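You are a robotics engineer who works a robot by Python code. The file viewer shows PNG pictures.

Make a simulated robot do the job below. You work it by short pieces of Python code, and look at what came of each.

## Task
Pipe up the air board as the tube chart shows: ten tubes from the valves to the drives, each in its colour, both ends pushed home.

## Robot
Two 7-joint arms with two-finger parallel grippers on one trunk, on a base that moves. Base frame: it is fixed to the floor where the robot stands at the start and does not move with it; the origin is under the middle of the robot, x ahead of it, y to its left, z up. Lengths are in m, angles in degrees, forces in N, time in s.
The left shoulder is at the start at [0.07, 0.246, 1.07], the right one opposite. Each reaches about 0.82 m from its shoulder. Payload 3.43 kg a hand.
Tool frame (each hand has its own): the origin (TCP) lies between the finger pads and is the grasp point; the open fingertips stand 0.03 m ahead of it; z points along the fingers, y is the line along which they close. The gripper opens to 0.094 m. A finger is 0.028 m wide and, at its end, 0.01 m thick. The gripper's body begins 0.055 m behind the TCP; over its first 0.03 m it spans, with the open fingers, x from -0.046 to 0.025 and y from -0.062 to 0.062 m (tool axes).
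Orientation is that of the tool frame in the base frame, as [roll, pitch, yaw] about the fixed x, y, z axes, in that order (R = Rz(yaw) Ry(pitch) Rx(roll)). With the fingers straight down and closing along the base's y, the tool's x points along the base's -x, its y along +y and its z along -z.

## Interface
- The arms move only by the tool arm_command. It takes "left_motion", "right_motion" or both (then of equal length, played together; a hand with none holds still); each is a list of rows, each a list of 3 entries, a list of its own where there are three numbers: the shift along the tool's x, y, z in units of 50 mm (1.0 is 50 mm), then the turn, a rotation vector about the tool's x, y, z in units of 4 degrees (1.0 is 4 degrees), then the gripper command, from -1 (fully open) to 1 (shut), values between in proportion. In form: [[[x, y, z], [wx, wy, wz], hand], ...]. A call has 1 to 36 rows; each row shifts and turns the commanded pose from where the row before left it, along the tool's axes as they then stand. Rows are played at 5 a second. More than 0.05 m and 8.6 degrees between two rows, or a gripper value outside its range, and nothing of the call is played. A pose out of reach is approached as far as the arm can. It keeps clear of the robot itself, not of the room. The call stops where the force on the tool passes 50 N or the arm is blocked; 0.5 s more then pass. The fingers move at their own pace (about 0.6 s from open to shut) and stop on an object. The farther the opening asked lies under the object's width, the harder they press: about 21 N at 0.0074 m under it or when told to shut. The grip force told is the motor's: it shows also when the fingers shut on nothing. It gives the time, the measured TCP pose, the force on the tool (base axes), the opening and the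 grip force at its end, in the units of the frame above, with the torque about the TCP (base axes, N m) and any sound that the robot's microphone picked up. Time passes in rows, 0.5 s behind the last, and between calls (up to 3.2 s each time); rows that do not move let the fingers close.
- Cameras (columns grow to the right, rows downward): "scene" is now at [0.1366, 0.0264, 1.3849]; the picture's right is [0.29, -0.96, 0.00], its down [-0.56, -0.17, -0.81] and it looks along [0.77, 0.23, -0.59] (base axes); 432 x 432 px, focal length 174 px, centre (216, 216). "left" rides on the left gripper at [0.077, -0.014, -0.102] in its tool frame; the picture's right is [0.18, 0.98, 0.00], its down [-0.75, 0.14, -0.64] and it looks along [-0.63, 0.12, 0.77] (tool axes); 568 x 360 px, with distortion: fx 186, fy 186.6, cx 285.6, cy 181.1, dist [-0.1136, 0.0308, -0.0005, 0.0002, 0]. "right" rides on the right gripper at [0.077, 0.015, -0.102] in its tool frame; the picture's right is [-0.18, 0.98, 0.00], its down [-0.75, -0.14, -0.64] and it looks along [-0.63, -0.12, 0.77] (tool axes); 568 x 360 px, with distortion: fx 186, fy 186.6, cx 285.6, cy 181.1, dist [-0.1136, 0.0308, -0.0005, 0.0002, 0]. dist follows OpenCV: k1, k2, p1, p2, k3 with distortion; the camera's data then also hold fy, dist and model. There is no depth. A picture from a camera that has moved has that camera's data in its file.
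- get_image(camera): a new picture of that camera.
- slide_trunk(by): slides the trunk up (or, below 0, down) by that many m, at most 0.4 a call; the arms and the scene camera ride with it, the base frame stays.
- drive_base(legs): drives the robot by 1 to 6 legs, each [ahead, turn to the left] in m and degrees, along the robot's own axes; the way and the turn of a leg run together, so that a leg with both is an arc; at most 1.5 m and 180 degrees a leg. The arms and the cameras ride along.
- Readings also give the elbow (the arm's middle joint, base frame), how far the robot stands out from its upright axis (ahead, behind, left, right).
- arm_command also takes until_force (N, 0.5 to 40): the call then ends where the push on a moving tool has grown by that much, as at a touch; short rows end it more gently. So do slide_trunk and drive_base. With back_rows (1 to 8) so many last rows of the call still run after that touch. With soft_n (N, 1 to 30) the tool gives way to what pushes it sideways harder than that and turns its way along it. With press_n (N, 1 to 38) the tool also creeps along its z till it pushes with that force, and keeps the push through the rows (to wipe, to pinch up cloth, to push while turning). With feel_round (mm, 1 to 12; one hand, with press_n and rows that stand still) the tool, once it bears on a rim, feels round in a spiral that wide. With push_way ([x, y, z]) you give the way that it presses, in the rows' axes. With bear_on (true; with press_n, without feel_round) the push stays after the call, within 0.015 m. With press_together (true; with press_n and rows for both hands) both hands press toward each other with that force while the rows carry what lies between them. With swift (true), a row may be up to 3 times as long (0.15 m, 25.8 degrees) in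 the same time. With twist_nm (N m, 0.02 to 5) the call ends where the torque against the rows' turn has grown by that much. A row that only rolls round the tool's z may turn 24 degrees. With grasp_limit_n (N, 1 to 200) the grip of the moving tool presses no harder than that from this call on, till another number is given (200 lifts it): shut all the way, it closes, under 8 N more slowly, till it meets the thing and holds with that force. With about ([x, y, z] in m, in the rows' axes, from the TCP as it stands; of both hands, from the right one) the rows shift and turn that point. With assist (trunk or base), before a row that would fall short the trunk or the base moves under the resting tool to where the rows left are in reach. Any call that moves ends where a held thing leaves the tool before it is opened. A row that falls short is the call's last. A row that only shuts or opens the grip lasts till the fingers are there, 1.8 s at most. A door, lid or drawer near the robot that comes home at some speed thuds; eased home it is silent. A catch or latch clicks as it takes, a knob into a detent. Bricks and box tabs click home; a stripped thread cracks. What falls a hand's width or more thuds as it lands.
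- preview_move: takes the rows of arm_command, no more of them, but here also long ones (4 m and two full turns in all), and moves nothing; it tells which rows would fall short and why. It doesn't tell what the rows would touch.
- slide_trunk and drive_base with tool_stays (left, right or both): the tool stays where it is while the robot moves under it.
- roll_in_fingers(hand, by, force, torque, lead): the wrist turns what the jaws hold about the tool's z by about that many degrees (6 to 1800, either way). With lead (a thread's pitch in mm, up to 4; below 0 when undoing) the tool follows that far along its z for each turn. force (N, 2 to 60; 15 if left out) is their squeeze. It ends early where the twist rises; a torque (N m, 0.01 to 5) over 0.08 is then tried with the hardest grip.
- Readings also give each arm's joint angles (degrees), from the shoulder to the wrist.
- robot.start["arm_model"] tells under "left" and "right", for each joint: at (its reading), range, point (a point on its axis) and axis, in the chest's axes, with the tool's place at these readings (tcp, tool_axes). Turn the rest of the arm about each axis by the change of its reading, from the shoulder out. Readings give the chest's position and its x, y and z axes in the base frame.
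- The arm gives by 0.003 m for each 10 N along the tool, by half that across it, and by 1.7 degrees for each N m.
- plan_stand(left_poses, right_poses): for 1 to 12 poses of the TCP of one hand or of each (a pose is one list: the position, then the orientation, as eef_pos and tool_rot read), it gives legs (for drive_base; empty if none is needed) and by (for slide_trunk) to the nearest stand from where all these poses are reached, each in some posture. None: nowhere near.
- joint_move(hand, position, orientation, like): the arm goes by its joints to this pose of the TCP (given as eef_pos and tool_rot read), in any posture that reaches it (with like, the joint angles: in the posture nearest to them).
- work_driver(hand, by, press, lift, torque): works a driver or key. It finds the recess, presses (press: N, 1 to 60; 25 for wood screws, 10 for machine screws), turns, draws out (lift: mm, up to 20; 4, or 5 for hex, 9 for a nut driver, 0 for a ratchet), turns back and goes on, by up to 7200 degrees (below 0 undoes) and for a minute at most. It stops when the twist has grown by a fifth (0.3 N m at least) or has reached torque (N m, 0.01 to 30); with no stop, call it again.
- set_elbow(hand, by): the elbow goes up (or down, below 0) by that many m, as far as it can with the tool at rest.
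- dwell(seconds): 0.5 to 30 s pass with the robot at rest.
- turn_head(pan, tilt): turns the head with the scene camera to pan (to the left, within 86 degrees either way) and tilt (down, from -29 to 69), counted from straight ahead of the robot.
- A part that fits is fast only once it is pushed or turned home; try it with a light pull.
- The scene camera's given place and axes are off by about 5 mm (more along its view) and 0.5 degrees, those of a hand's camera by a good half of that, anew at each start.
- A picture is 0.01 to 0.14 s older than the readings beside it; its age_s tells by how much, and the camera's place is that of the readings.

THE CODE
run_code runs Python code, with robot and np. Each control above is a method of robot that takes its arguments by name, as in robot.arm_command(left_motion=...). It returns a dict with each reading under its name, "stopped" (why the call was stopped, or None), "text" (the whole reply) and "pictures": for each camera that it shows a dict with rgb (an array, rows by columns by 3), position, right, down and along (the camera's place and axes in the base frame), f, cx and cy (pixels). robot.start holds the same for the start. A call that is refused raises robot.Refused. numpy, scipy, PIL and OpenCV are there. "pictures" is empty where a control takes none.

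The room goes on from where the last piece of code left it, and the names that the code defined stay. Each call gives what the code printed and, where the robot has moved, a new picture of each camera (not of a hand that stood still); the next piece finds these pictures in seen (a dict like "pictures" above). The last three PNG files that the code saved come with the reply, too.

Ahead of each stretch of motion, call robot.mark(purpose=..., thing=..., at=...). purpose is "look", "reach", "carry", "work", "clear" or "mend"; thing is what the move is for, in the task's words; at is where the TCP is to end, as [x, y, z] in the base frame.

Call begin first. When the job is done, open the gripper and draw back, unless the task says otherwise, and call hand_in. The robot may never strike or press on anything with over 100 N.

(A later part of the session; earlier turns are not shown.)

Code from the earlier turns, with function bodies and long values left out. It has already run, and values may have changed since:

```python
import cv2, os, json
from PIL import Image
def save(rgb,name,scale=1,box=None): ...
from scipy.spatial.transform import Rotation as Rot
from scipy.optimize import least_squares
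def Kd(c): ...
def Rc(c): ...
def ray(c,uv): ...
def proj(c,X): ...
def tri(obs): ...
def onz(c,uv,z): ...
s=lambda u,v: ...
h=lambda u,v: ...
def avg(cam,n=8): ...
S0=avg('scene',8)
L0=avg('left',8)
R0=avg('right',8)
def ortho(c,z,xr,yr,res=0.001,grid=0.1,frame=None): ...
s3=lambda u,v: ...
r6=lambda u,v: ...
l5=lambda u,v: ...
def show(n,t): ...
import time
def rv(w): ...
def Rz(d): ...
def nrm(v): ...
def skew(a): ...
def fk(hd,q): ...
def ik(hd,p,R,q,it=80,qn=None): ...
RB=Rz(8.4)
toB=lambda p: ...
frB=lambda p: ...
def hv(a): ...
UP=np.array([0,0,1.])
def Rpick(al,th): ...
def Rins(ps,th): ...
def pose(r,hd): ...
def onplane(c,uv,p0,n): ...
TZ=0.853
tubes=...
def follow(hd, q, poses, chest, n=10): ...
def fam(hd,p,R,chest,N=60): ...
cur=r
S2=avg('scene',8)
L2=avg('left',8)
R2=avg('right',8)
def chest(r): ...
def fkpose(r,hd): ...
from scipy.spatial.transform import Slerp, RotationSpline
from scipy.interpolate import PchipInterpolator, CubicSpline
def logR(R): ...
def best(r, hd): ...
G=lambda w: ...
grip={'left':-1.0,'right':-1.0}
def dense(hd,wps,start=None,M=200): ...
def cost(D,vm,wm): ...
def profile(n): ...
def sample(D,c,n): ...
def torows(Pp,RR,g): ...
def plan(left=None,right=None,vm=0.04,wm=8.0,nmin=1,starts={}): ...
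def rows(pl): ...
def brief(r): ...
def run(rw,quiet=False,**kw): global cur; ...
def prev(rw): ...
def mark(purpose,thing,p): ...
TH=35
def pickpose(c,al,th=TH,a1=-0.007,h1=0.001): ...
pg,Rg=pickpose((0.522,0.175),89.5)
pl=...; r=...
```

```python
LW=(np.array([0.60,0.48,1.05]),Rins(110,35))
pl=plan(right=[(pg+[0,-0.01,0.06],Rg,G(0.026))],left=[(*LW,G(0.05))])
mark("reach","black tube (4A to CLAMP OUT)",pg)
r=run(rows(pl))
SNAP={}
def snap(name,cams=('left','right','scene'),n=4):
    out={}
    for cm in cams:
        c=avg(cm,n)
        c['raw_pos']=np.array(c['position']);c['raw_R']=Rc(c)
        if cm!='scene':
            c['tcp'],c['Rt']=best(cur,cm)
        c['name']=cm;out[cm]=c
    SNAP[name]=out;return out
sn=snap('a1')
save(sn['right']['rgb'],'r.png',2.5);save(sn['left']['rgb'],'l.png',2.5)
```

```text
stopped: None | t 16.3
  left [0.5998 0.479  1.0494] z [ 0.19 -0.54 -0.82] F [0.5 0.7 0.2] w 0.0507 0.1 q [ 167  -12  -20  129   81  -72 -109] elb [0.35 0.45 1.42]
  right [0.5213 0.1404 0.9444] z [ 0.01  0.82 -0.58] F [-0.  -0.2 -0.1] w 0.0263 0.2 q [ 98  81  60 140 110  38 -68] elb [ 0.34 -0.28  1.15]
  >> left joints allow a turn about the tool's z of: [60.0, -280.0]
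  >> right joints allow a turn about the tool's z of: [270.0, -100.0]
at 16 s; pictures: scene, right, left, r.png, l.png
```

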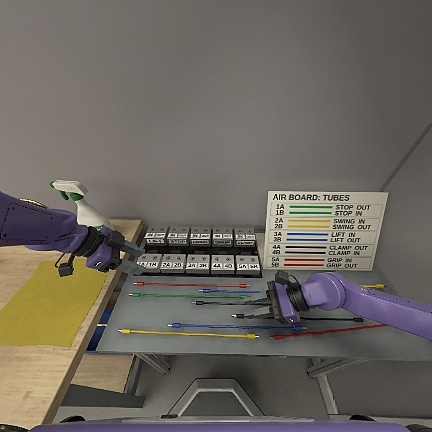

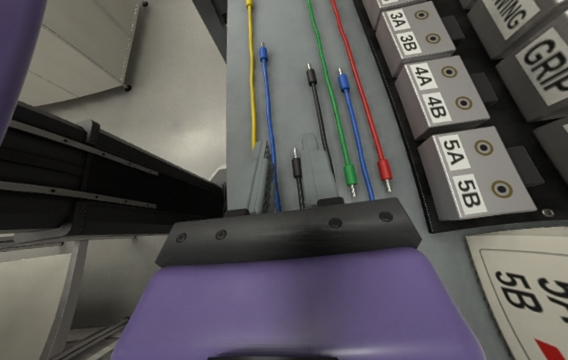

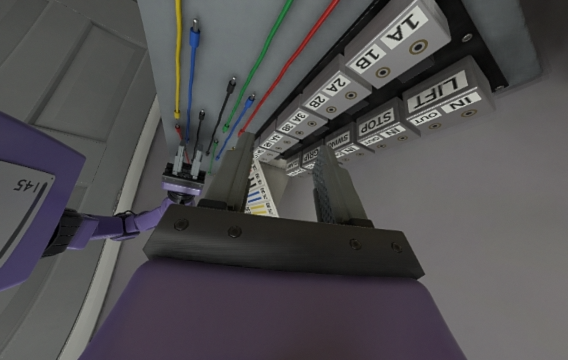

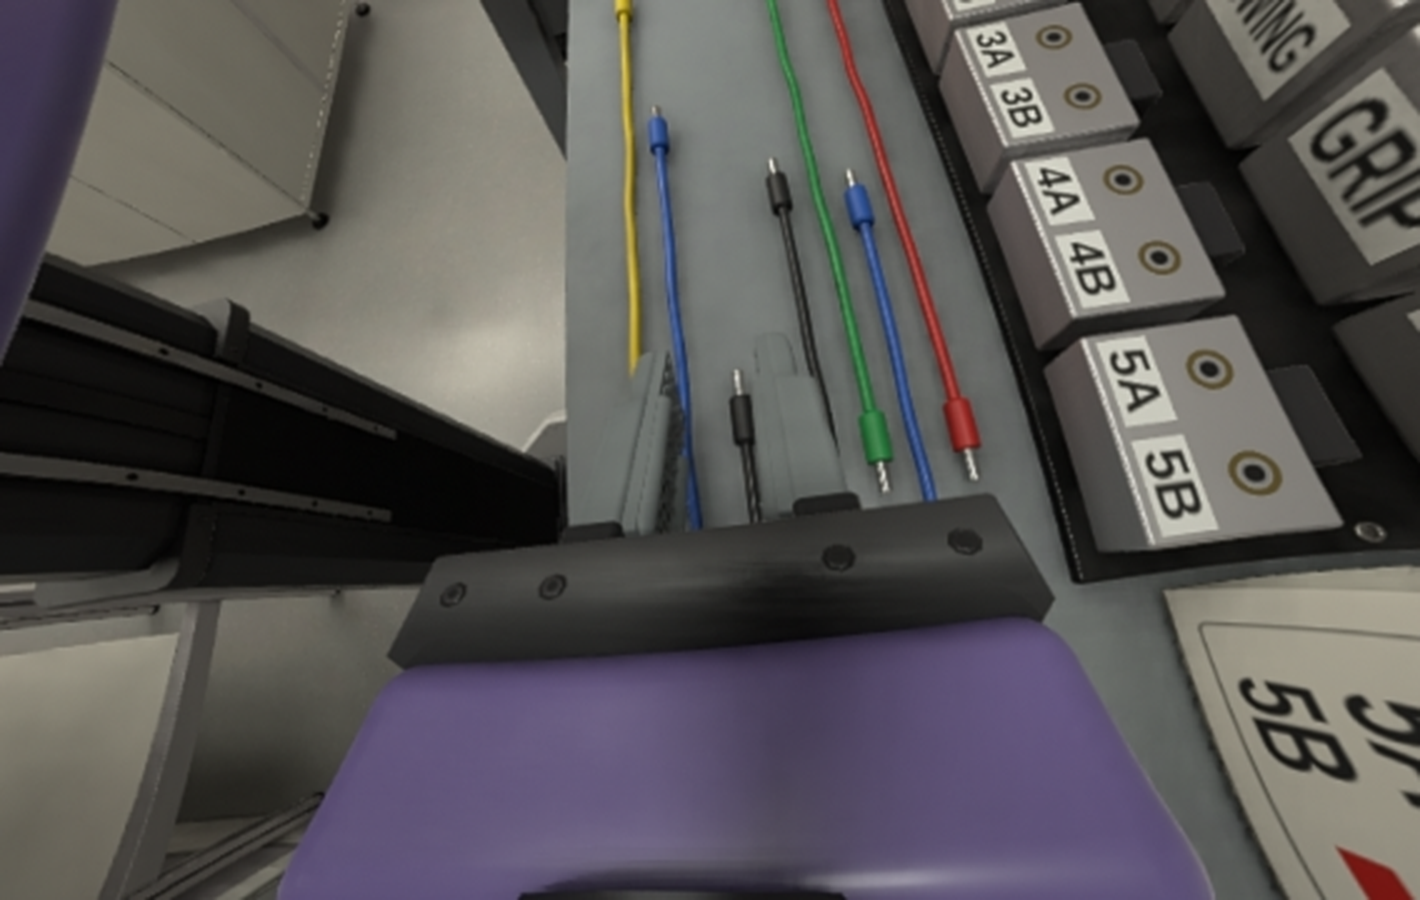

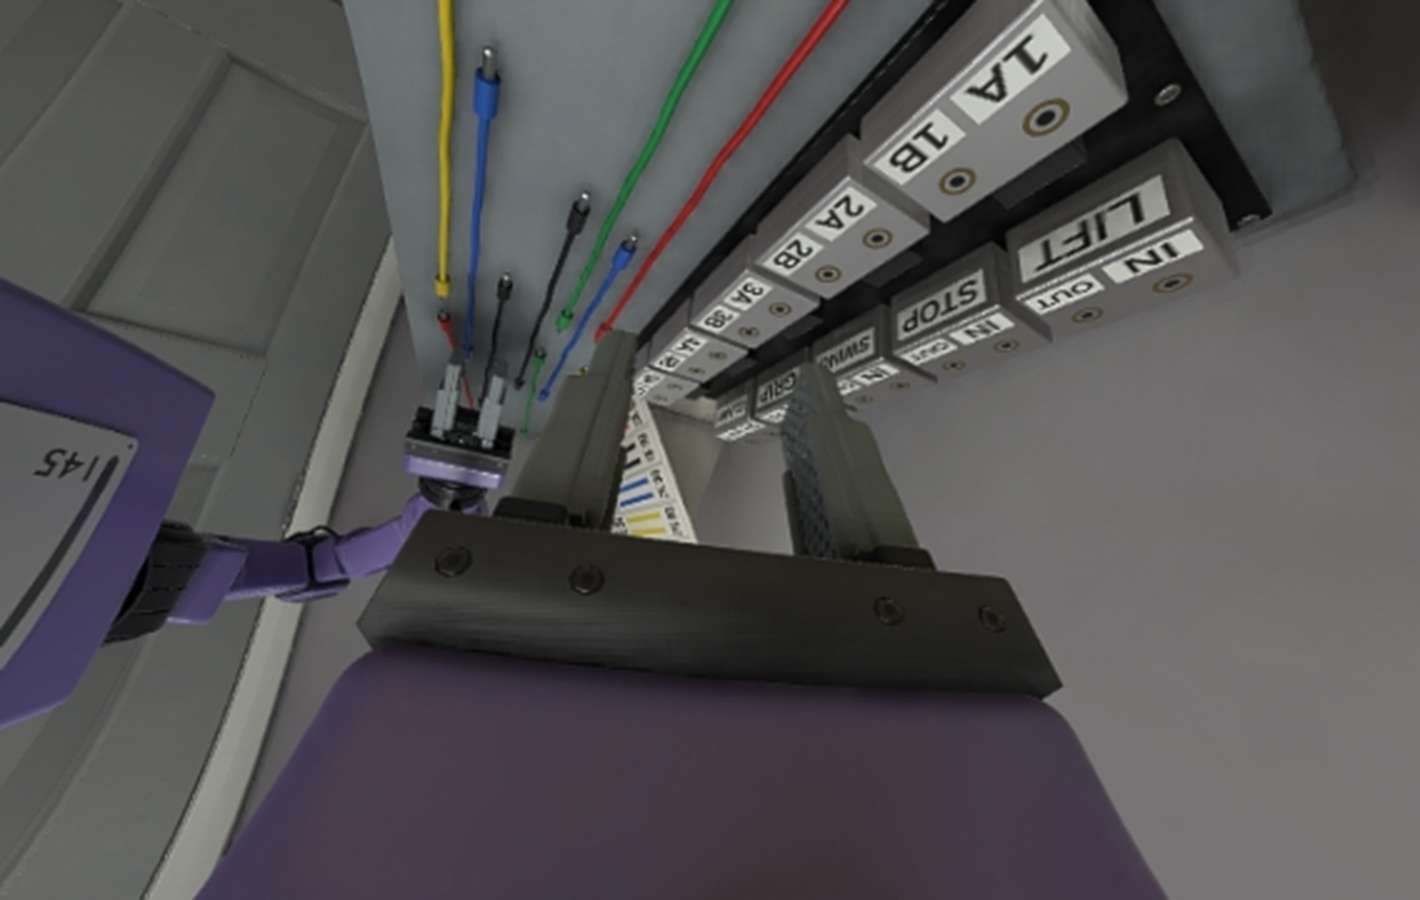

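```python
from scipy.ndimage import map_coordinates, gaussian_filter
from scipy.optimize import minimize
def prep(c,rr,name):
    c['raw_pos']=np.array(c['position']);c['raw_R']=Rc(c);c['name']=name
    if name!='scene': c['tcp'],c['Rt']=best(rr,name)
    return c
r_drive={k:v for k,v in zip(('left_eef_pos','left_tool_rot','left_joint angles','right_eef_pos','right_tool_rot','right_joint angles','chest position','chest axes'),
 ([0.4366,0.7926,1.1694],[-180.0,0.0,-170.6],[169.8,-7.4,-45.1,105.3,38.3,-86.9,-22.8],[0.4964,0.3688,1.2341],[179.9,0.0,-170.5],[142.4,11.1,80.9,87.9,102.2,116.2,-144.1],[0.1519,0.2694,1.1475],[[0.9866,0.1634,-0.0005],[-0.1634,0.9866,-0.0002],[0.0004,0.0003,1.0]]))}
SNAP['s0']={'left':prep(L0,robot.start,'left'),'right':prep(R0,robot.start,'right'),'scene':prep(S0,None,'scene')}
SNAP['s2']={'left':prep(L2,r_drive,'left'),'right':prep(R2,r_drive,'right'),'scene':prep(S2,None,'scene')}
NOM={}
for hd,t in (('left',[0.077,-0.014,-0.102]),('right',[0.077,0.015,-0.102])):
    Rs=[SNAP[k][hd]['Rt'].T@RB.T@SNAP[k][hd]['raw_R'] for k in SNAP]
    ts=[(toB(SNAP[k][hd]['raw_pos'])-SNAP[k][hd]['tcp'])@SNAP[k][hd]['Rt'] for k in SNAP];print(hd,np.array(ts))
    NOM[hd]=(np.array(t),Rot.from_matrix(Rs).mean().as_matrix())
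CAL={'left':np.zeros(6),'right':np.zeros(6),'scene':np.zeros(6)}
def cam(c,cal=None,dp=None):
    # calibrated camera in the board frame
    n=c['name'];x=(cal or CAL)[n];o={k:c[k] for k in ('f','fy','cx','cy','dist','rgb','name') if k in c}
    if n=='scene':
        R=RB.T@c['raw_R'];p=toB(c['raw_pos'])+R@x[:3];R=R@rv(x[3:])
    else:
        tp,Rt=c['tcp'],c['Rt']
        if dp is None: dp=c.get('dp')
        if dp is not None: tp=tp+dp[:3];Rt=rv(dp[3:])@Rt
        p=tp+Rt@(NOM[n][0]+x[:3]);R=Rt@NOM[n][1]@rv(x[3:]);o['tcp']=tp;o['Rt']=Rt
    o['position']=p;o['right'],o['down'],o['along']=R.T;return o
GRID=np.array([0.7125,0.528,0.890,0.840,0.528,0.917,0.0,0.0935,0.042])
def ports(g=None):
    g=GRID if g is None else g;e=np.array([np.sin(g[6]),-np.cos(g[6]),0])
    return np.array([g[3*k:3*k+3]+e*(g[7]*(i//2)+g[8]*(i%2)) for k in (0,1) for i in range(10)])
GRID[6]=-0.012
PN=['1A','1B','2A','2B','3A','3B','4A','4B','5A','5B']+[d+' '+s_ for d in ('LIFT','STOP','SWING','GRIP','CLAMP') for s_ in ('IN','OUT')]
def patch(c,X,half=0.014,res=0.00025,e1=(-1,0,0),e2=(0,-1,0)):
    t=np.arange(-half,half+1e-9,res);A,B_=np.meshgrid(t,t,indexing='ij')
    Q=X+A.reshape(-1,1)*np.array(e1)+B_.reshape(-1,1)*np.array(e2);uv=proj(c,Q)
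    return cv2.remap(np.ascontiguousarray(c['rgb']),uv[:,0].reshape(A.shape).astype(np.float32),uv[:,1].reshape(A.shape).astype(np.float32),cv2.INTER_CUBIC)
def findport(c,X,search=0.006):
    res=0.00025;im=patch(c,X,0.0095+search,res).astype(np.float32)
    g=im[...,1]*0.3+im[...,2]*0.7
    t=np.arange(-0.0095,0.0095+1e-9,res);rr=np.hypot(*np.meshgrid(t,t))
    T=np.ones_like(rr);T[rr<0.0075]=0.45;T[rr<0.005]=0.95;T[rr<0.0028]=0.1
    px=np.linalg.norm(X-c['position'])/c['f'];T=gaussian_filter(T,0.7*px/res).astype(np.float32)
    m=cv2.matchTemplate(g,T,cv2.TM_CCOEFF_NORMED);i,j=np.unravel_index(m.argmax(),m.shape);k=(m.shape[0]-1)/2
    Y=X+np.array([-(i-k),-(j-k),0])*res
    return Y,m.max()
def visible(c,X):
    Y=(X-c['position'])@Rc(c)
    if Y[2]<0.02 or np.hypot(*Y[:2])/Y[2]>2.0: return False
    u,v=proj(c,X);h_,w_=c['rgb'].shape[:2];return 6<u<w_-6 and 6<v<h_-6
OBS=[]
def addports(key,hd,thr=0.72,minel=0.28,search=0.006,skip=()):
    c=cam(SNAP[key][hd]);tiles=[]
    for i,X in enumerate(ports()):
        d=c['position']-X
        if i in skip or not visible(c,X) or d[2]/np.linalg.norm(d)<minel: continue
        Y,sc=findport(c,X,search)
        if sc>thr:
            OBS.append((key,hd,i,proj(c,Y)));t=patch(c,Y).copy();cv2.circle(t,(56,56),30,(255,0,255),1);cv2.putText(t,'%d %.2f'%(i,sc),(2,12),0,0.4,(255,255,0),1);tiles.append(t)
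            print(key,hd,PN[i],((Y-X)*1000).round(1)[:2],round(float(sc),2),end=' | ')
    print();return tiles
def sheet(tiles,w=12):
    tiles=list(tiles)
    while len(tiles)%w: tiles.append(np.zeros_like(tiles[0]))
    return np.vstack([np.hstack(tiles[i:i+w]) for i in range(0,len(tiles),w)])
T=[]
for key in ('s0','s2','a1'):
    for hd in ('left','right'): T+=addports(key,hd,search=0.009)
save(sheet(T),'p.png')
```

```text
left [[ 0.0777 -0.0143 -0.1019]
 [ 0.078  -0.0134 -0.1004]
 [ 0.0781 -0.0136 -0.1009]]
right [[ 0.0772  0.0126 -0.101 ]
 [ 0.0772  0.0128 -0.1025]
 [ 0.0798  0.0128 -0.1017]]
s0 left 1A [4.  0.5] 0.89 | s0 left 1B [3.8 0.2] 0.88 | s0 left 2A [ 3.5 -0.7] 0.91 | 
s0 right 1A [3.5 2.5] 0.83 | s0 right 1B [3.2 1.7] 0.84 | s0 right 2A [3.8 1.5] 0.83 | s0 right 2B [3.5 1. ] 0.89 | s0 right 3A [3.  0.7] 0.92 | s0 right 3B [3.2 0. ] 0.94 | s0 right LIFT IN [-5.5 -9. ] 0.86 | s0 right LIFT OUT [-6. -8.] 0.89 | s0 right STOP IN [-5.8 -8.7] 0.91 | s0 right STOP OUT [-5.8 -7.5] 0.91 | s0 right SWING IN [-6.2 -7.5] 0.94 | s0 right SWING OUT [-7. -6.] 0.92 | 
s2 left 1A [ 3.2 -0.5] 0.86 | s2 left 1B [ 3.5 -0.5] 0.91 | s2 left 2A [ 3.8 -1.2] 0.9 | s2 left 2B [ 3.8 -1.5] 0.89 | s2 left 3A [ 4.  -2.7] 0.89 | s2 left 3B [ 4.  -2.2] 0.84 | s2 left 4A [ 4.8 -3.5] 0.74 | s2 left 4B [ 4.5 -3.5] 0.75 | s2 left 5A [ 4.5 -4. ] 0.76 | s2 left STOP IN [-0.2  2. ] 0.93 | s2 left STOP OUT [0.  3.2] 0.91 | s2 left SWING IN [0.2 3. ] 0.93 | s2 left SWING OUT [0.2 4.5] 0.85 | s2 left GRIP IN [0.5 4. ] 0.85 | s2 left GRIP OUT [1.  4.3] 0.82 | s2 left CLAMP IN [1.  4.5] 0.8 | s2 left CLAMP OUT [1.5 5. ] 0.72 | 
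s2 right 1A [2.8 3.2] 0.93 | s2 right 1B [3.  3.7] 0.95 | s2 right 2B [2.8 3. ] 0.96 | s2 right 3A [3. 3.] 0.96 | s2 right 3B [3.  3.5] 0.96 | s2 right 4A [3.  3.2] 0.95 | s2 right 4B [3.2 3.5] 0.95 | s2 right 5A [3.2 3.3] 0.97 | s2 right 5B [3.2 4.8] 0.83 | s2 right STOP OUT [-1.2  0.7] 0.97 | s2 right SWING IN [-1.8  1. ] 0.94 | s2 right SWING OUT [-1.  2.] 0.96 | s2 right GRIP IN [-1.8  2.5] 0.96 | s2 right GRIP OUT [-1.2  3.5] 0.95 | s2 right CLAMP IN [-1.8  4.8] 0.97 | s2 right CLAMP OUT [-1.5  5.5] 0.95 | 
a1 left 1A [ 2.5 -0.2] 0.74 | a1 left 1B [ 2.5 -0.7] 0.77 | a1 left 2A [ 2.5 -1.7] 0.84 | a1 left 2B [ 2.8 -2.2] 0.83 | a1 left 3A [ 2.8 -3. ] 0.84 | a1 left 3B [ 2.5 -3.5] 0.88 | a1 left 4A [ 3.2 -5. ] 0.94 | a1 left 4B [ 2.5 -4.5] 0.94 | a1 left 5A [ 1.8 -3.8] 0.89 | a1 left 5B [ 2.5 -5. ] 0.87 | a1 left LIFT IN [-5.  1.] 0.84 | a1 left LIFT OUT [-5.   2.2] 0.85 | a1 left STOP IN [-5.  3.] 0.8 | a1 left STOP OUT [-5.  4.] 0.84 | a1 left SWING IN [-4.5  5. ] 0.92 | a1 left SWING OUT [-4.5  6.5] 0.88 | a1 left CLAMP OUT [-4.5  8.5] 0.9 | 
a1 right 3A [ 1.5 -3.7] 0.84 | a1 right 3B [ 1.5 -3. ] 0.84 | a1 right 4A [ 1.5 -2.5] 0.85 | a1 right 4B [ 1.8 -2. ] 0.83 | a1 right 5A [ 1.8 -1.5] 0.82 | a1 right 5B [ 1.8 -1. ] 0.82 |
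at 16 s; pictures: p.png
```

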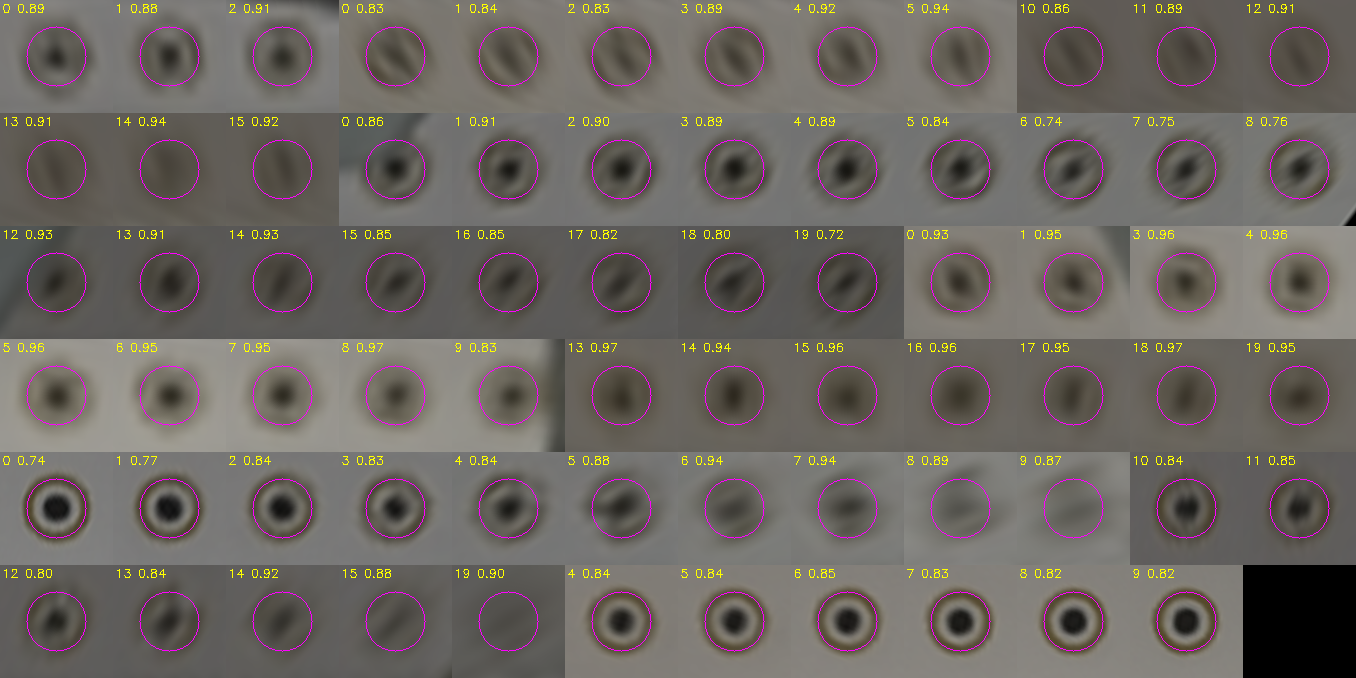

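```python
def findport(c,X,search=0.006):
    res=0.00025;im=patch(c,X,0.0115+search,res).astype(np.float32)
    g=im[...,1]*0.3+im[...,2]*0.7
    t=np.arange(-0.0115,0.0115+1e-9,res);rr=np.hypot(*np.meshgrid(t,t))
    T=np.ones_like(rr);T[rr<0.0087]=0.45;T[rr<0.0062]=1.0;T[rr<0.0035]=0.15
    d=c['position']-X;px=np.linalg.norm(d)/c['f']/res*0.6;se=d[2]/np.linalg.norm(d);e=-nrm(d[:2])
    C=px**2*(np.eye(2)+(1/se**2-1)*np.outer(e,e));k=int(3*px/se)+1
    a,b=np.meshgrid(np.arange(-k,k+1),np.arange(-k,k+1),indexing='ij');Ci=np.linalg.inv(C)
    Kk=np.exp(-.5*(Ci[0,0]*a*a+2*Ci[0,1]*a*b+Ci[1,1]*b*b));T=cv2.filter2D(T,-1,Kk/Kk.sum(),borderType=cv2.BORDER_REPLICATE).astype(np.float32)
    m=cv2.matchTemplate(g,T,cv2.TM_CCOEFF_NORMED);i,j=np.unravel_index(m.argmax(),m.shape);k=(m.shape[0]-1)/2
    return X+np.array([-(i-k),-(j-k),0])*res,m.max()
def colmap(rgb,col):
    f=rgb.astype(np.float32);r_,g_,b_=f[...,0],f[...,1],f[...,2];s_=f.sum(-1)/3
    return {'R':r_-(g_+b_)/2,'G':g_-(r_+b_)/2,'B':b_-(r_+g_)/2,'Y':(r_+g_)/2-b_,'K':-s_}[col]
PL,PR,SL,SR,TR=0.025,0.0065,0.014,0.0027,0.003
def cylpts(c0,a,s0,s1,r,n=24):
    e1=nrm(np.cross(a,[0.3,0.5,0.81]));e2=np.cross(a,e1);t=np.linspace(0,2*np.pi,n,endpoint=False)
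    ring=r*(np.outer(np.cos(t),e1)+np.outer(np.sin(t),e2));return np.r_[c0+a*s0+ring,c0+a*s1+ring]
def silh(c,pts,box,ss=6):
    uv=(proj(c,pts)-box[:2]+0.5)*ss-0.5;m=np.zeros(((box[3]-box[1])*ss,(box[2]-box[0])*ss),np.uint8)
    cv2.fillConvexPoly(m,cv2.convexHull(np.round(uv*16).astype(np.int32)),255,cv2.LINE_8,4);return m
def down(m,ss=6): return m.reshape(m.shape[0]//ss,ss,m.shape[1]//ss,ss).mean((1,3))/255
def plugscore(c,c0,a,col,box,cm,W):
    m=down(np.maximum(silh(c,cylpts(c0,a,-PL/2,PL/2,PR*0.98),box),silh(c,cylpts(c0,a,-PL/2-0.02,0,TR*0.95),box)))
    m=gaussian_filter(m,0.6)[W];y=cm[W];m=m-m.mean();y=y-y.mean()
    return (m@y)/(np.linalg.norm(m)*np.linalg.norm(y)+1e-9)
def plugroi(c,c0,a,col,pad=0.004):
    pts=cylpts(c0,a,-PL/2-0.006,PL/2+0.002,PR+pad);uv=proj(c,pts);h_,w_=c['rgb'].shape[:2]
    box=np.r_[np.maximum(np.floor(uv.min(0))-3,0),np.minimum(np.ceil(uv.max(0))+4,[w_,h_])].astype(int)
    W=down(silh(c,pts,box))>0.3
    return box,colmap(c['rgb'][box[1]:box[3],box[0]:box[2]],col),W
def fitplug(c,c0,al,col,search=0.008):
    c0=np.array(c0,float);a=hv(al)
    if search:
        box,cm,W=plugroi(c,c0,a,col,0.004);bestv=(-2,c0)
        for du in np.arange(-search,search+1e-6,0.002):
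            for dv in np.arange(-search,search+1e-6,0.002):
                cc=c0+[du,dv,0];box,cm,W=plugroi(c,cc,a,col);sc=plugscore(c,cc,a,col,box,cm,W)
                if sc>bestv[0]: bestv=(sc,cc)
        c0=bestv[1]
    for it in range(2):
        box,cm,W=plugroi(c,c0,hv(al),col)
        o=minimize(lambda x:-plugscore(c,c0+[x[0]/1e3,x[1]/1e3,0],hv(al+3*x[2]),col,box,cm,W),np.zeros(3),method='Nelder-Mead',options=dict(initial_simplex=np.r_[np.zeros((1,3)),np.eye(3)],xatol=0.03,fatol=1e-5))
        c0=c0+[o.x[0]/1e3,o.x[1]/1e3,0];al=al+3*o.x[2]
    return c0,al,-o.fun
PLUG={}
for k,(a,b) in tubes.items():
    A=toB([*a,TZ+PR]);B_=toB([*b,TZ+PR]);al=np.degrees(np.arctan2(*(A-B_)[1::-1]))
    PLUG[k+'L']=[A,al];PLUG[k+'R']=[B_,al-180]
PLUG['YnL'][0][:2]=[0.479,0.517]
OBS=[];T=[]
for key in ('s0','s2','a1'):
    for hd in ('left','right'): T+=addports(key,hd,search=0.010,minel=0.42,thr=0.8)
POBS=[];T=[]
def addplugs(key,hd,thr=0.86,names=None):
    c=cam(SNAP[key][hd]);tiles=[]
    for k,(X,al) in PLUG.items():
        d=c['position']-X
        if (names and k not in names) or not visible(c,X) or d[2]/np.linalg.norm(d)<0.55 or np.linalg.norm(d)>0.62: continue
        Y,al2,sc=fitplug(c,X,al,k[0],0.006)
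        if sc>thr:
            POBS.append((key,hd,k,proj(c,Y)));t=patch(c,Y,0.028,0.0005).copy();cv2.rectangle(t,(56-25,56-13),(56+25,56+13),(255,0,255),1);cv2.putText(t,'%s %s%s %.2f'%(k,key,hd[0],sc),(2,12),0,0.4,(255,255,0),1);tiles.append(t)
    return tiles
t0=time.time()
for key in ('s0','s2','a1'):
    for hd in ('left','right'): T+=addplugs(key,hd)
print(time.time()-t0)
save(sheet(T),'p.png')
save(SNAP['a1']['right']['rgb'],'r.png',5,(150,120,430,280));save(SNAP['a1']['left']['rgb'],'l.png',5,(140,120,430,290))
```

```text
s0 left 1A [3.8 0.5] 0.95 | s0 left 1B [3.8 0.5] 0.96 | s0 left 2A [ 3.2 -0.7] 0.97 | 
s0 right 1A [3.5 2.5] 0.9 | s0 right 1B [3.2 2. ] 0.92 | s0 right 2A [3.8 1.2] 0.92 | s0 right 2B [3.5 1.2] 0.95 | s0 right 3A [3.2 0.7] 0.96 | s0 right 3B [3. 0.] 0.97 | s0 right LIFT OUT [-6.  -8.2] 0.91 | s0 right STOP IN [-5.8 -8.7] 0.95 | s0 right STOP OUT [-5.8 -7.5] 0.96 | s0 right SWING IN [-6.  -7.5] 0.97 | s0 right SWING OUT [-6.8 -6.2] 0.95 | 
s2 left 1A [ 3.8 -0.5] 0.87 | s2 left 1B [ 3.5 -0.5] 0.97 | s2 left 2A [ 3.8 -1.2] 0.97 | s2 left 2B [ 3.8 -1.5] 0.96 | s2 left 3A [ 4.  -2.5] 0.95 | s2 left 3B [ 4.2 -2.5] 0.92 | s2 left 4A [ 4.5 -3.5] 0.87 | s2 left 4B [ 4.5 -3.5] 0.87 | s2 left 5A [ 4.8 -4. ] 0.86 | s2 left STOP IN [0.  2.2] 0.93 | s2 left STOP OUT [0. 3.] 0.95 | s2 left SWING IN [0.2 3. ] 0.96 | s2 left SWING OUT [0.2 4.2] 0.92 | s2 left GRIP IN [0.5 4. ] 0.92 | s2 left GRIP OUT [0.8 4.3] 0.89 | s2 left CLAMP IN [1.2 4.5] 0.87 | s2 left CLAMP OUT [1.2 5. ] 0.83 | 
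s2 right 1A [3.  3.5] 0.98 | s2 right 1B [3. 4.] 0.92 | s2 right 2B [2.8 3.2] 0.97 | s2 right 3A [3.2 2.7] 0.97 | s2 right 3B [3.  3.2] 0.97 | s2 right 4A [3. 3.] 0.96 | s2 right 4B [3.5 3.3] 0.97 | s2 right 5A [3.5 3.3] 0.97 | s2 right STOP OUT [-1.5  0.7] 0.97 | s2 right SWING IN [-1.5  1.2] 0.95 | s2 right SWING OUT [-1.  2.] 0.95 | s2 right GRIP IN [-1.8  2.5] 0.94 | s2 right GRIP OUT [-1.2  3.8] 0.95 | s2 right CLAMP IN [-1.8  5. ] 0.96 | s2 right CLAMP OUT [-1.5  5.3] 0.96 | 
a1 left 1A [ 2.5 -0.2] 0.96 | a1 left 1B [ 2.5 -0.7] 0.97 | a1 left 2A [ 2.8 -1.7] 0.98 | a1 left 2B [ 2.8 -2.2] 0.97 | a1 left 3A [ 2.8 -3.2] 0.98 | a1 left 3B [ 3.  -3.7] 0.96 | a1 left 4A [ 3.2 -5. ] 0.96 | a1 left 4B [ 2.8 -4.8] 0.95 | a1 left LIFT IN [-5.  1.] 0.92 | a1 left LIFT OUT [-5.   2.2] 0.93 | a1 left STOP IN [-5.  3.] 0.91 | a1 left STOP OUT [-5.   4.2] 0.91 | 
a1 right 3A [ 1.5 -3.7] 0.91 | a1 right 3B [ 1.5 -3. ] 0.92 | a1 right 4A [ 1.5 -2.5] 0.94 | a1 right 4B [ 1.8 -2. ] 0.94 | a1 right 5A [ 1.8 -1.5] 0.94 | a1 right 5B [ 1.8 -1. ] 0.94 | 
7.100430488586426
at 16 s; pictures: p.png, r.png, l.png
```

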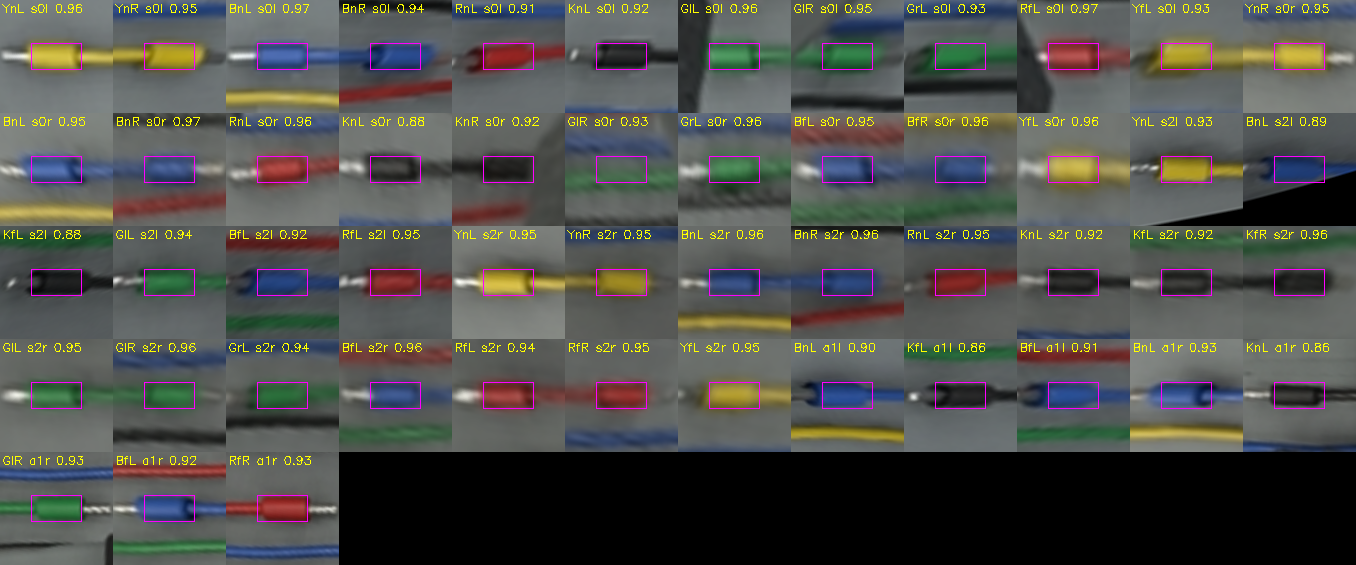

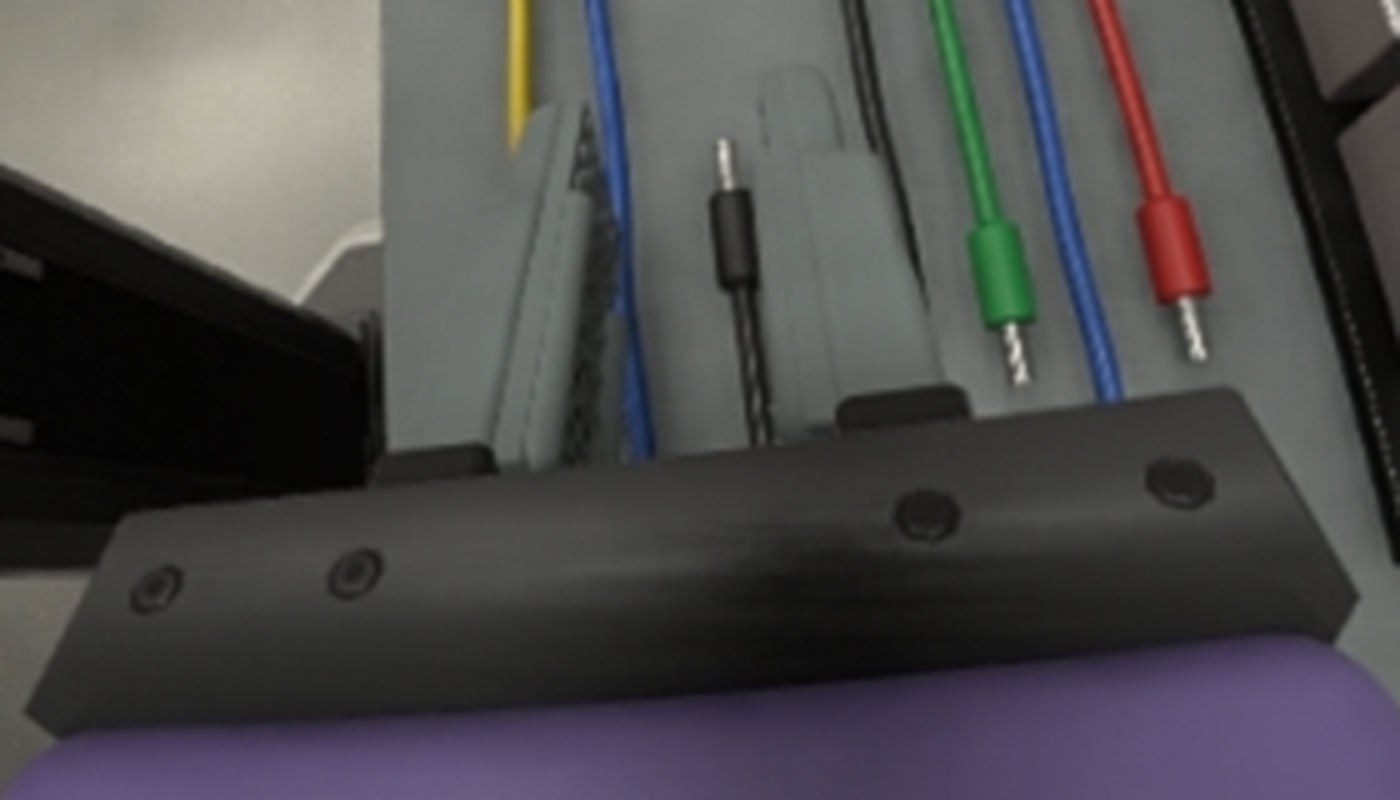

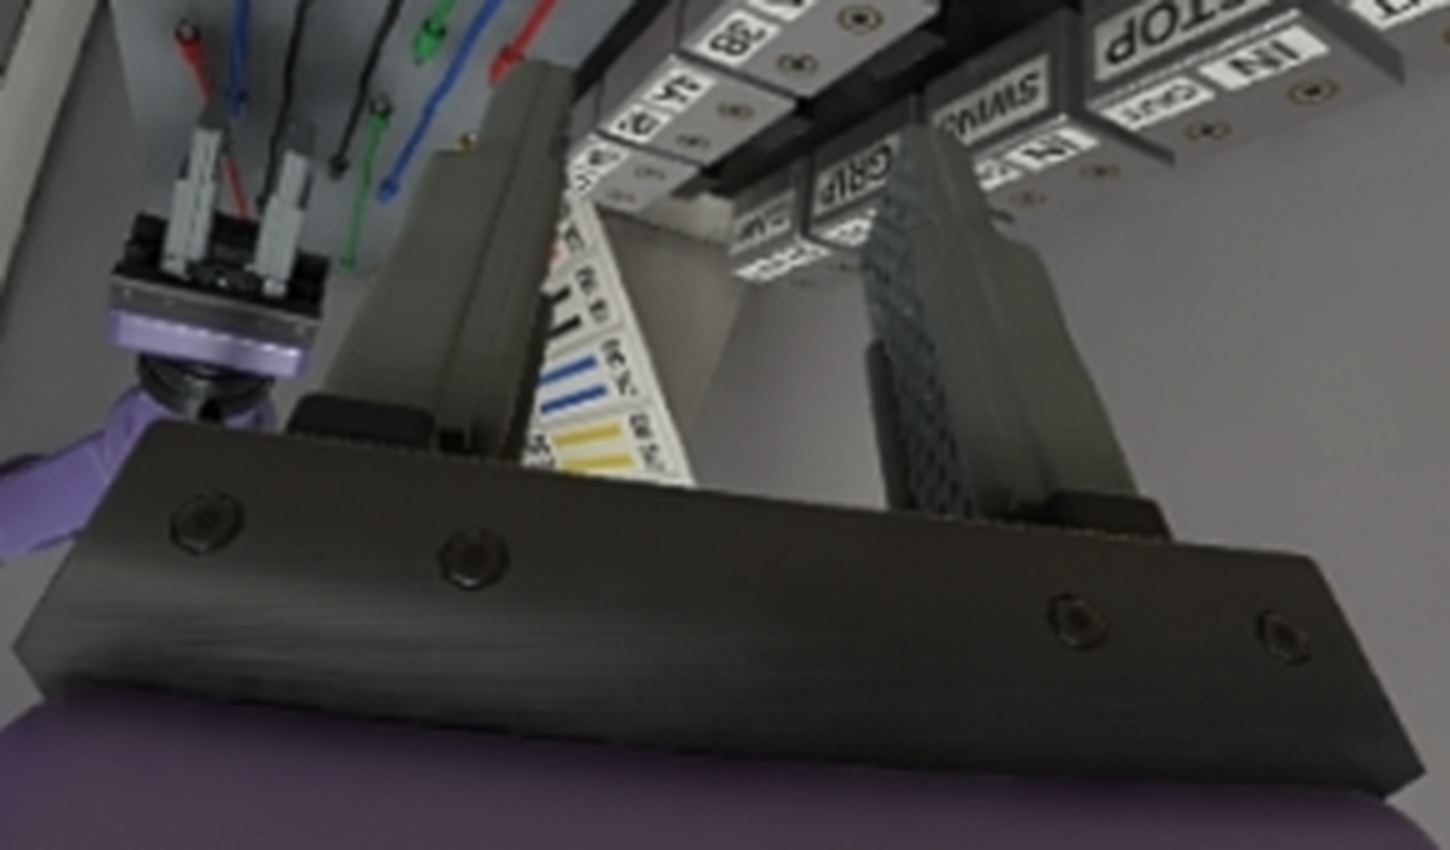

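```python
bad={('s0','right','GlR'),('s2','left','BnL'),('s0','left','GlR'),('s0','left','GrL'),('s0','right','KnR'),('s0','left','RfL'),('s0','right','BfR')}
POBS=[o for o in POBS if o[:3] not in bad]
SCR={'right':[((u/5+150-.5),(v/5+120-.5)) for u,v in ((155,588),(355,573),(928,515),(1180,482))],
     'left':[((u/5+140-.5),(v/5+120-.5)) for u,v in ((206,522),(474,559),(1076,621),(1283,636))]}
PL0={k:v[0].copy() for k,v in PLUG.items()}
EXTRA=[]
def bundle(verbose=True):
    global GRID,TZP,SCRP
    keys=sorted({o[:2] for o in OBS+POBS if o[1]!='scene'});pk=sorted({o[2] for o in POBS})
    def unpack(x):
        cal={'left':x[:6],'right':x[6:12],'scene':x[12:18]};g=x[18:27];sc=x[27:31];zp=x[31]
        dps={k:x[32+6*i:38+6*i] for i,k in enumerate(keys)};n=32+6*len(keys)
        return cal,g,sc,zp,dps,{k:np.r_[x[n+2*i:n+2*i+2],zp] for i,k in enumerate(pk)}
    def res(x,det=False):
        cal,g,sc,zp,dps,pl=unpack(x);Pt=ports(g);cs={k:cam(SNAP[k[0]][k[1]],cal,dps.get(k)) for k in {o[:2] for o in OBS+POBS}}
        e1=[];e2=[]
        for k,c in cs.items():
            oo=[o for o in OBS if o[:2]==k]
            if oo: e1.append((proj(c,Pt[[o[2] for o in oo]])-np.array([o[3] for o in oo])).ravel())
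            oo=[o for o in POBS if o[:2]==k]
            if oo: e2.append((proj(c,np.array([pl[o[2]] for o in oo]))-np.array([o[3] for o in oo])).ravel())
        e1=np.concatenate(e1);e2=np.concatenate(e2);e3=[]
        for hd in SCR:
            c=cam(SNAP['a1'][hd],cal,np.zeros(6));S=np.array([[sc[0],y,sc[1]] for y in (-sc[2],-sc[3],sc[3],sc[2])])
            e3.append((proj(c,c['tcp']+S@c['Rt'].T)-np.array(SCR[hd])).ravel())
        e3=np.concatenate(e3)
        if det: return e1,e2,e3
        pr=[cal[k]/np.r_[[0.003 if k!='scene' else 0.005]*3,[np.radians(0.35 if k!='scene' else .5)]*3] for k in cal]+[d/np.r_[[0.0005]*3,[np.radians(0.07)]*3] for d in dps.values()]
        return np.concatenate([e1/0.15,e2/0.4,e3/0.4,*pr,[(sc[0]-0.025)/0.005,(sc[1]+0.06)/0.01]])
    x0=np.concatenate([CAL['left'],CAL['right'],CAL['scene'],GRID,[0.025,-0.06,0.04,0.025],[TZ+PR],np.zeros(6*len(keys)),*[PL0[k][:2] for k in pk]])
    o=least_squares(res,x0,x_scale=1e-3,loss='soft_l1',f_scale=2.0,max_nfev=25)
    cal,g,sc,zp,dps,pl=unpack(o.x);sd=np.sqrt(np.diag(np.linalg.pinv(o.jac.T@o.jac)))
    CAL.update({k:v.copy() for k,v in cal.items()});GRID=g.copy();TZP=zp;SCRP=sc
    for k,d in dps.items(): SNAP[k[0]][k[1]]['dp']=d.copy()
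    for k in pk: PL0[k]=pl[k]
    if verbose:
        print('rms',[round(float(np.sqrt(np.mean(e**2))),2) for e in res(o.x,True)])
        for i,k in enumerate(cal): print(k,(cal[k][:3]*1e3).round(1),np.degrees(cal[k][3:]).round(2),'sd',(sd[6*i:6*i+3]*1e3).round(1),np.degrees(sd[6*i+3:6*i+6]).round(2))
        print('grid',g,'sd',sd[18:27]);print('screws',sc,'plug z',zp,sd[31])
        print('dp mm',{k[0]+k[1][0]:(d[:3]*1e3).round(1).tolist() for k,d in dps.items()})
bundle()
print({k:v.round(4).tolist()[:2] for k,v in PL0.items()})
```

```text
rms [0.07, 0.36, 0.18]
left [1.1 0.2 0.8] [ 0.05  0.09 -0.05] sd [0.5 0.4 0.7] [0.08 0.07 0.06]
right [ 1.8 -1.2 -3.3] [-0.01 -0.17 -0.27] sd [0.5 0.4 0.7] [0.07 0.07 0.07]
scene [ 0. -0. -0.] [ 0. -0.  0.] sd [5. 5. 5.] [0.5 0.5 0.5]
grid [ 0.7134  0.5291  0.8901  0.8433  0.5283  0.9103 -0.0071  0.0941  0.0421] sd [0.0005 0.0005 0.0006 0.0007 0.0006 0.0007 0.0013 0.0001 0.0001]
screws [ 0.026  -0.0665  0.0379  0.0208] plug z 0.8583478038290563 0.0006306887261629661
dp mm {'a1l': [0.1, -0.0, -0.3], 'a1r': [-0.1, -0.1, 0.1], 's0l': [0.3, -0.2, 0.0], 's0r': [0.2, 0.1, 0.2], 's2l': [-0.1, 0.2, -0.0], 's2r': [-0.4, -0.1, 0.1]}
{'YnL': [0.4786, 0.5134], 'YnR': [0.4702, 0.1477], 'BnL': [0.4963, 0.3671], 'BnR': [0.494, 0.0033], 'RnL': [0.4705, 0.0637], 'RnR': [0.5075, -0.2943], 'KnL': [0.5233, 0.1711], 'KnR': [0.5167, -0.1905], 'KfL': [0.5625, 0.3061], 'KfR': [0.5627, -0.0613], 'GlL': [0.585, 0.5214], 'GlR': [0.583, 0.1563], 'GrL': [0.5755, 0.0423], 'GrR': [0.5952, -0.3163], 'BfL': [0.6024, 0.2811], 'BfR': [0.5973, -0.0831], 'RfL': [0.6251, 0.5211], 'RfR': [0.6228, 0.1557], 'YfL': [0.6311, 0.0292], 'YfR': [0.6267, -0.3291]}
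at 16 s; pictures: none, as the robot has not moved
```

```python
for k in PLUG: PLUG[k][0]=np.r_[PL0[k][:2],TZP]
TZ=0.852
def plugview(c,X,al,half=0.03,res=0.0001):
    a=hv(al);b=np.cross(UP,a)
    t=patch(c,X,half,res,e1=-np.array([a[1],-a[0],0]),e2=-a).copy();m=int(half/res);f=lambda x:int(round(m+x/res))
    cv2.rectangle(t,(f(-PL/2),f(-PR)),(f(PL/2),f(PR)),(255,0,255),1);cv2.rectangle(t,(f(-PL/2-SL),f(-SR)),(f(-PL/2),f(SR)),(255,0,255),1)
    return t
c=cam(SNAP['a1']['right']);T=[]
for k in ('KnL','GlR','RfR'):
    Y,al,sc=fitplug(c,*PLUG[k],k[0],0.002);print(k,Y,al,sc);T.append(plugview(c,Y,al,0.035,0.00015))
save(np.hstack(T),'p.png')
```

```text
KnL [0.5234 0.1706 0.8583] 91.01439733754681 0.8756162455228451
GlR [0.5831 0.156  0.8583] -90.10767383017685 0.9400209507158476
RfR [0.6228 0.1554 0.8583] -90.5807260468868 0.9378753714111847
at 16 s; pictures: p.png
```

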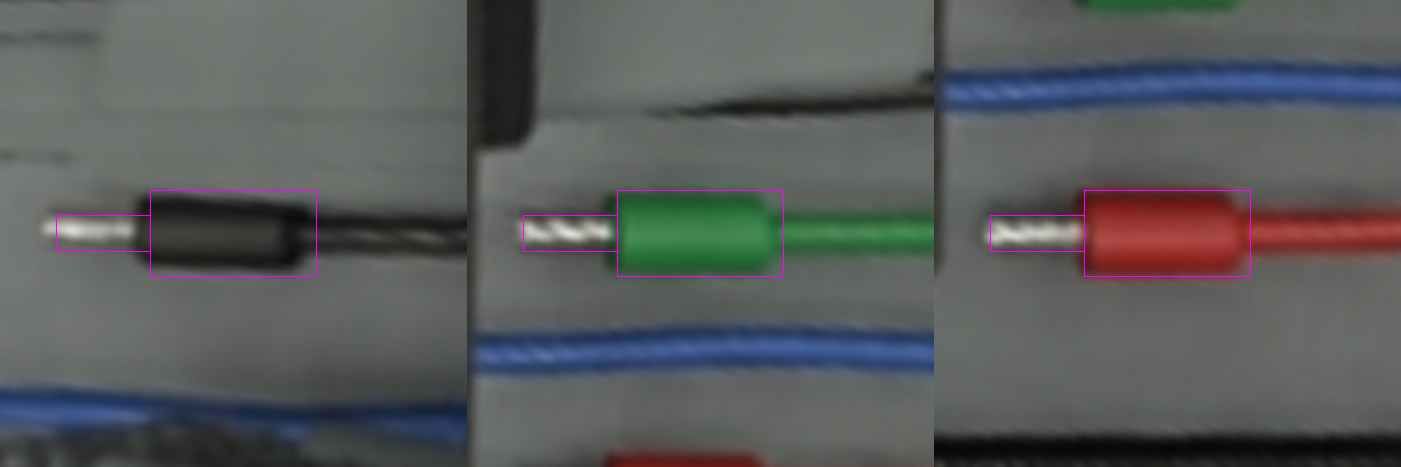

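```python
PL,PR,SL,SR,TR=0.024,0.006,0.013,0.0027,0.003
def plugroi(c,c0,a,col,pad=0.004):
    pts=cylpts(c0,a,-PL/2-0.007,PL/2+0.006,PR+pad);uv=proj(c,pts);h_,w_=c['rgb'].shape[:2]
    box=np.r_[np.maximum(np.floor(uv.min(0))-3,0),np.minimum(np.ceil(uv.max(0))+4,[w_,h_])].astype(int)
    W=down(silh(c,pts,box))>0.3
    return box,colmap(c['rgb'][box[1]:box[3],box[0]:box[2]],col),W
T=[]
for k in ('KnL','GlR','RfR'):
    Y,al,sc=fitplug(c,*PLUG[k],k[0],0.002);print(k,Y,al,sc);T.append(plugview(c,Y,al,0.035,0.00015))
save(np.hstack(T),'p.png')
```

```text
KnL [0.5234 0.1713 0.8583] 91.07052823032446 0.901100000541506
GlR [0.5831 0.1555 0.8583] -90.29897825540027 0.9706593496051514
RfR [0.6229 0.1551 0.8583] -89.93328846181555 0.9701998053893266
at 16 s; pictures: p.png
```

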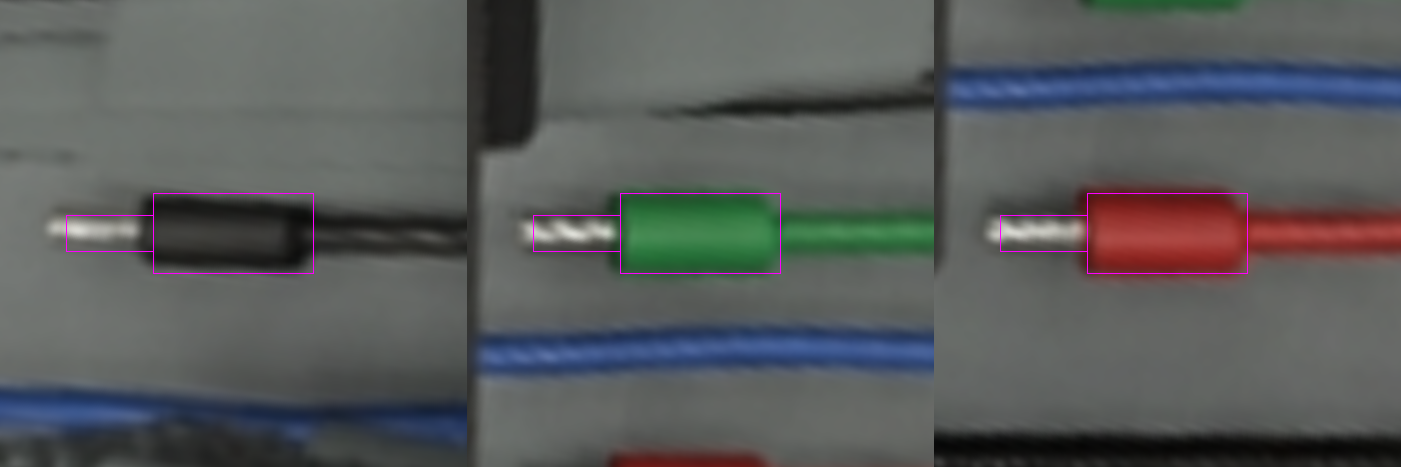

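```python
cK,alK,_=fitplug(c,*PLUG['KnL'],'K',0.002);alK=90.0
pg,Rg=pickpose(cK,alK,a1=-0.006,h1=0.0)
mark("reach","black tube (4A to CLAMP OUT)",pg)
r=run(rows(plan(right=[(pg+[0,0,0.007],Rg,G(0.021))],vm=0.025)))
sn=snap('a2',('right',))
r=run(rows(plan(right=[(pg+[0,0,-0.005],Rg,None)],vm=0.002)),until_force=2.5)
print(pg)
```

```text
stopped: None | t 17.8
  left [0.5999 0.4794 1.0495] z [ 0.2  -0.54 -0.82] F [ 0.1  0.1 -0.4] w 0.0507 0.0 q [ 167  -12  -20  129   81  -72 -109] elb [0.35 0.45 1.43]
  right [0.5214 0.1487 0.8864] z [ 0.    0.82 -0.57] F [ 0.2  1.1 -0.6] w 0.0212 0.0 q [ 91  74  57 134 114  29 -74] elb [ 0.37 -0.27  1.14]
  >> right joints allow a turn about the tool's z of: [280.0, -100.0]
stopped: stopped in row 7 (right hand): the force on the tool changed by as much as was asked; the commanded pose now lies on the row's line, as far along as the tool got | t 19.7
  left [0.5998 0.4793 1.0495] z [ 0.2  -0.54 -0.82] F [ 0.6  0.  -0.5] w 0.0507 0.0 q [ 167  -12  -20  129   81  -72 -109] elb [0.35 0.45 1.42]
  right [0.5231 0.1489 0.8785] z [-0.    0.82 -0.57] F [ 0.4 -0.2  0.8] w 0.0214 0.2 q [ 89  73  58 133 115  28 -76] elb [ 0.37 -0.27  1.13]
  >> right joints allow a turn about the tool's z of: [280.0, -100.0]
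  >> stopped in row 7 (right hand): the force on the tool changed by as much as was asked; the commanded pose now lies on the row's line, as far along as the tool got
[0.5234 0.1487 0.8807]
at 20 s; pictures: scene, right
```

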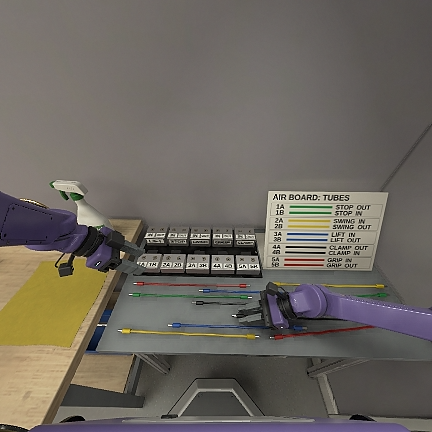

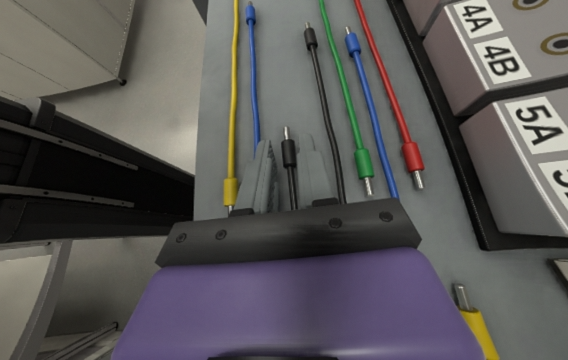

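```python
sn=snap('a3',('right',))
mark("reach","black tube (4A to CLAMP OUT)",best(cur,'right')[0])
def still(hd,g,n=1,dz=0.0):
    p,R=best(cur,hd);return {hd+'_motion':[[[float(x) for x in (UP*dz if i==0 else UP*0)@R/0.05],[0,0,0],g] for i in range(n)]}
r=run(still('right',1.0,2,0.0004))
sn=snap('a4',('right',))
a=Image.fromarray(SNAP['a3']['right']['rgb']).crop((240,110,350,220)).resize((660,660),Image.LANCZOS);b=Image.fromarray(sn['right']['rgb']).crop((240,110,350,220)).resize((660,660),Image.LANCZOS)
save(np.hstack([a,b]),'p.png')
```

```text
stopped: None | t 20.6
  left [0.5999 0.4794 1.0495] z [ 0.2  -0.54 -0.82] F [-0.  -0.2  0.2] w 0.0507 0.1 q [ 167  -12  -20  129   81  -72 -109] elb [0.35 0.45 1.42]
  right [0.5238 0.1493 0.8795] z [ 0.    0.82 -0.57] F [-0.6 -0.3  0.5] w 0.0114 20.9 q [ 89  74  58 133 115  28 -75] elb [ 0.37 -0.27  1.13]
  >> right joints allow a turn about the tool's z of: [280.0, -100.0]
at 21 s; pictures: scene, right, p.png
```

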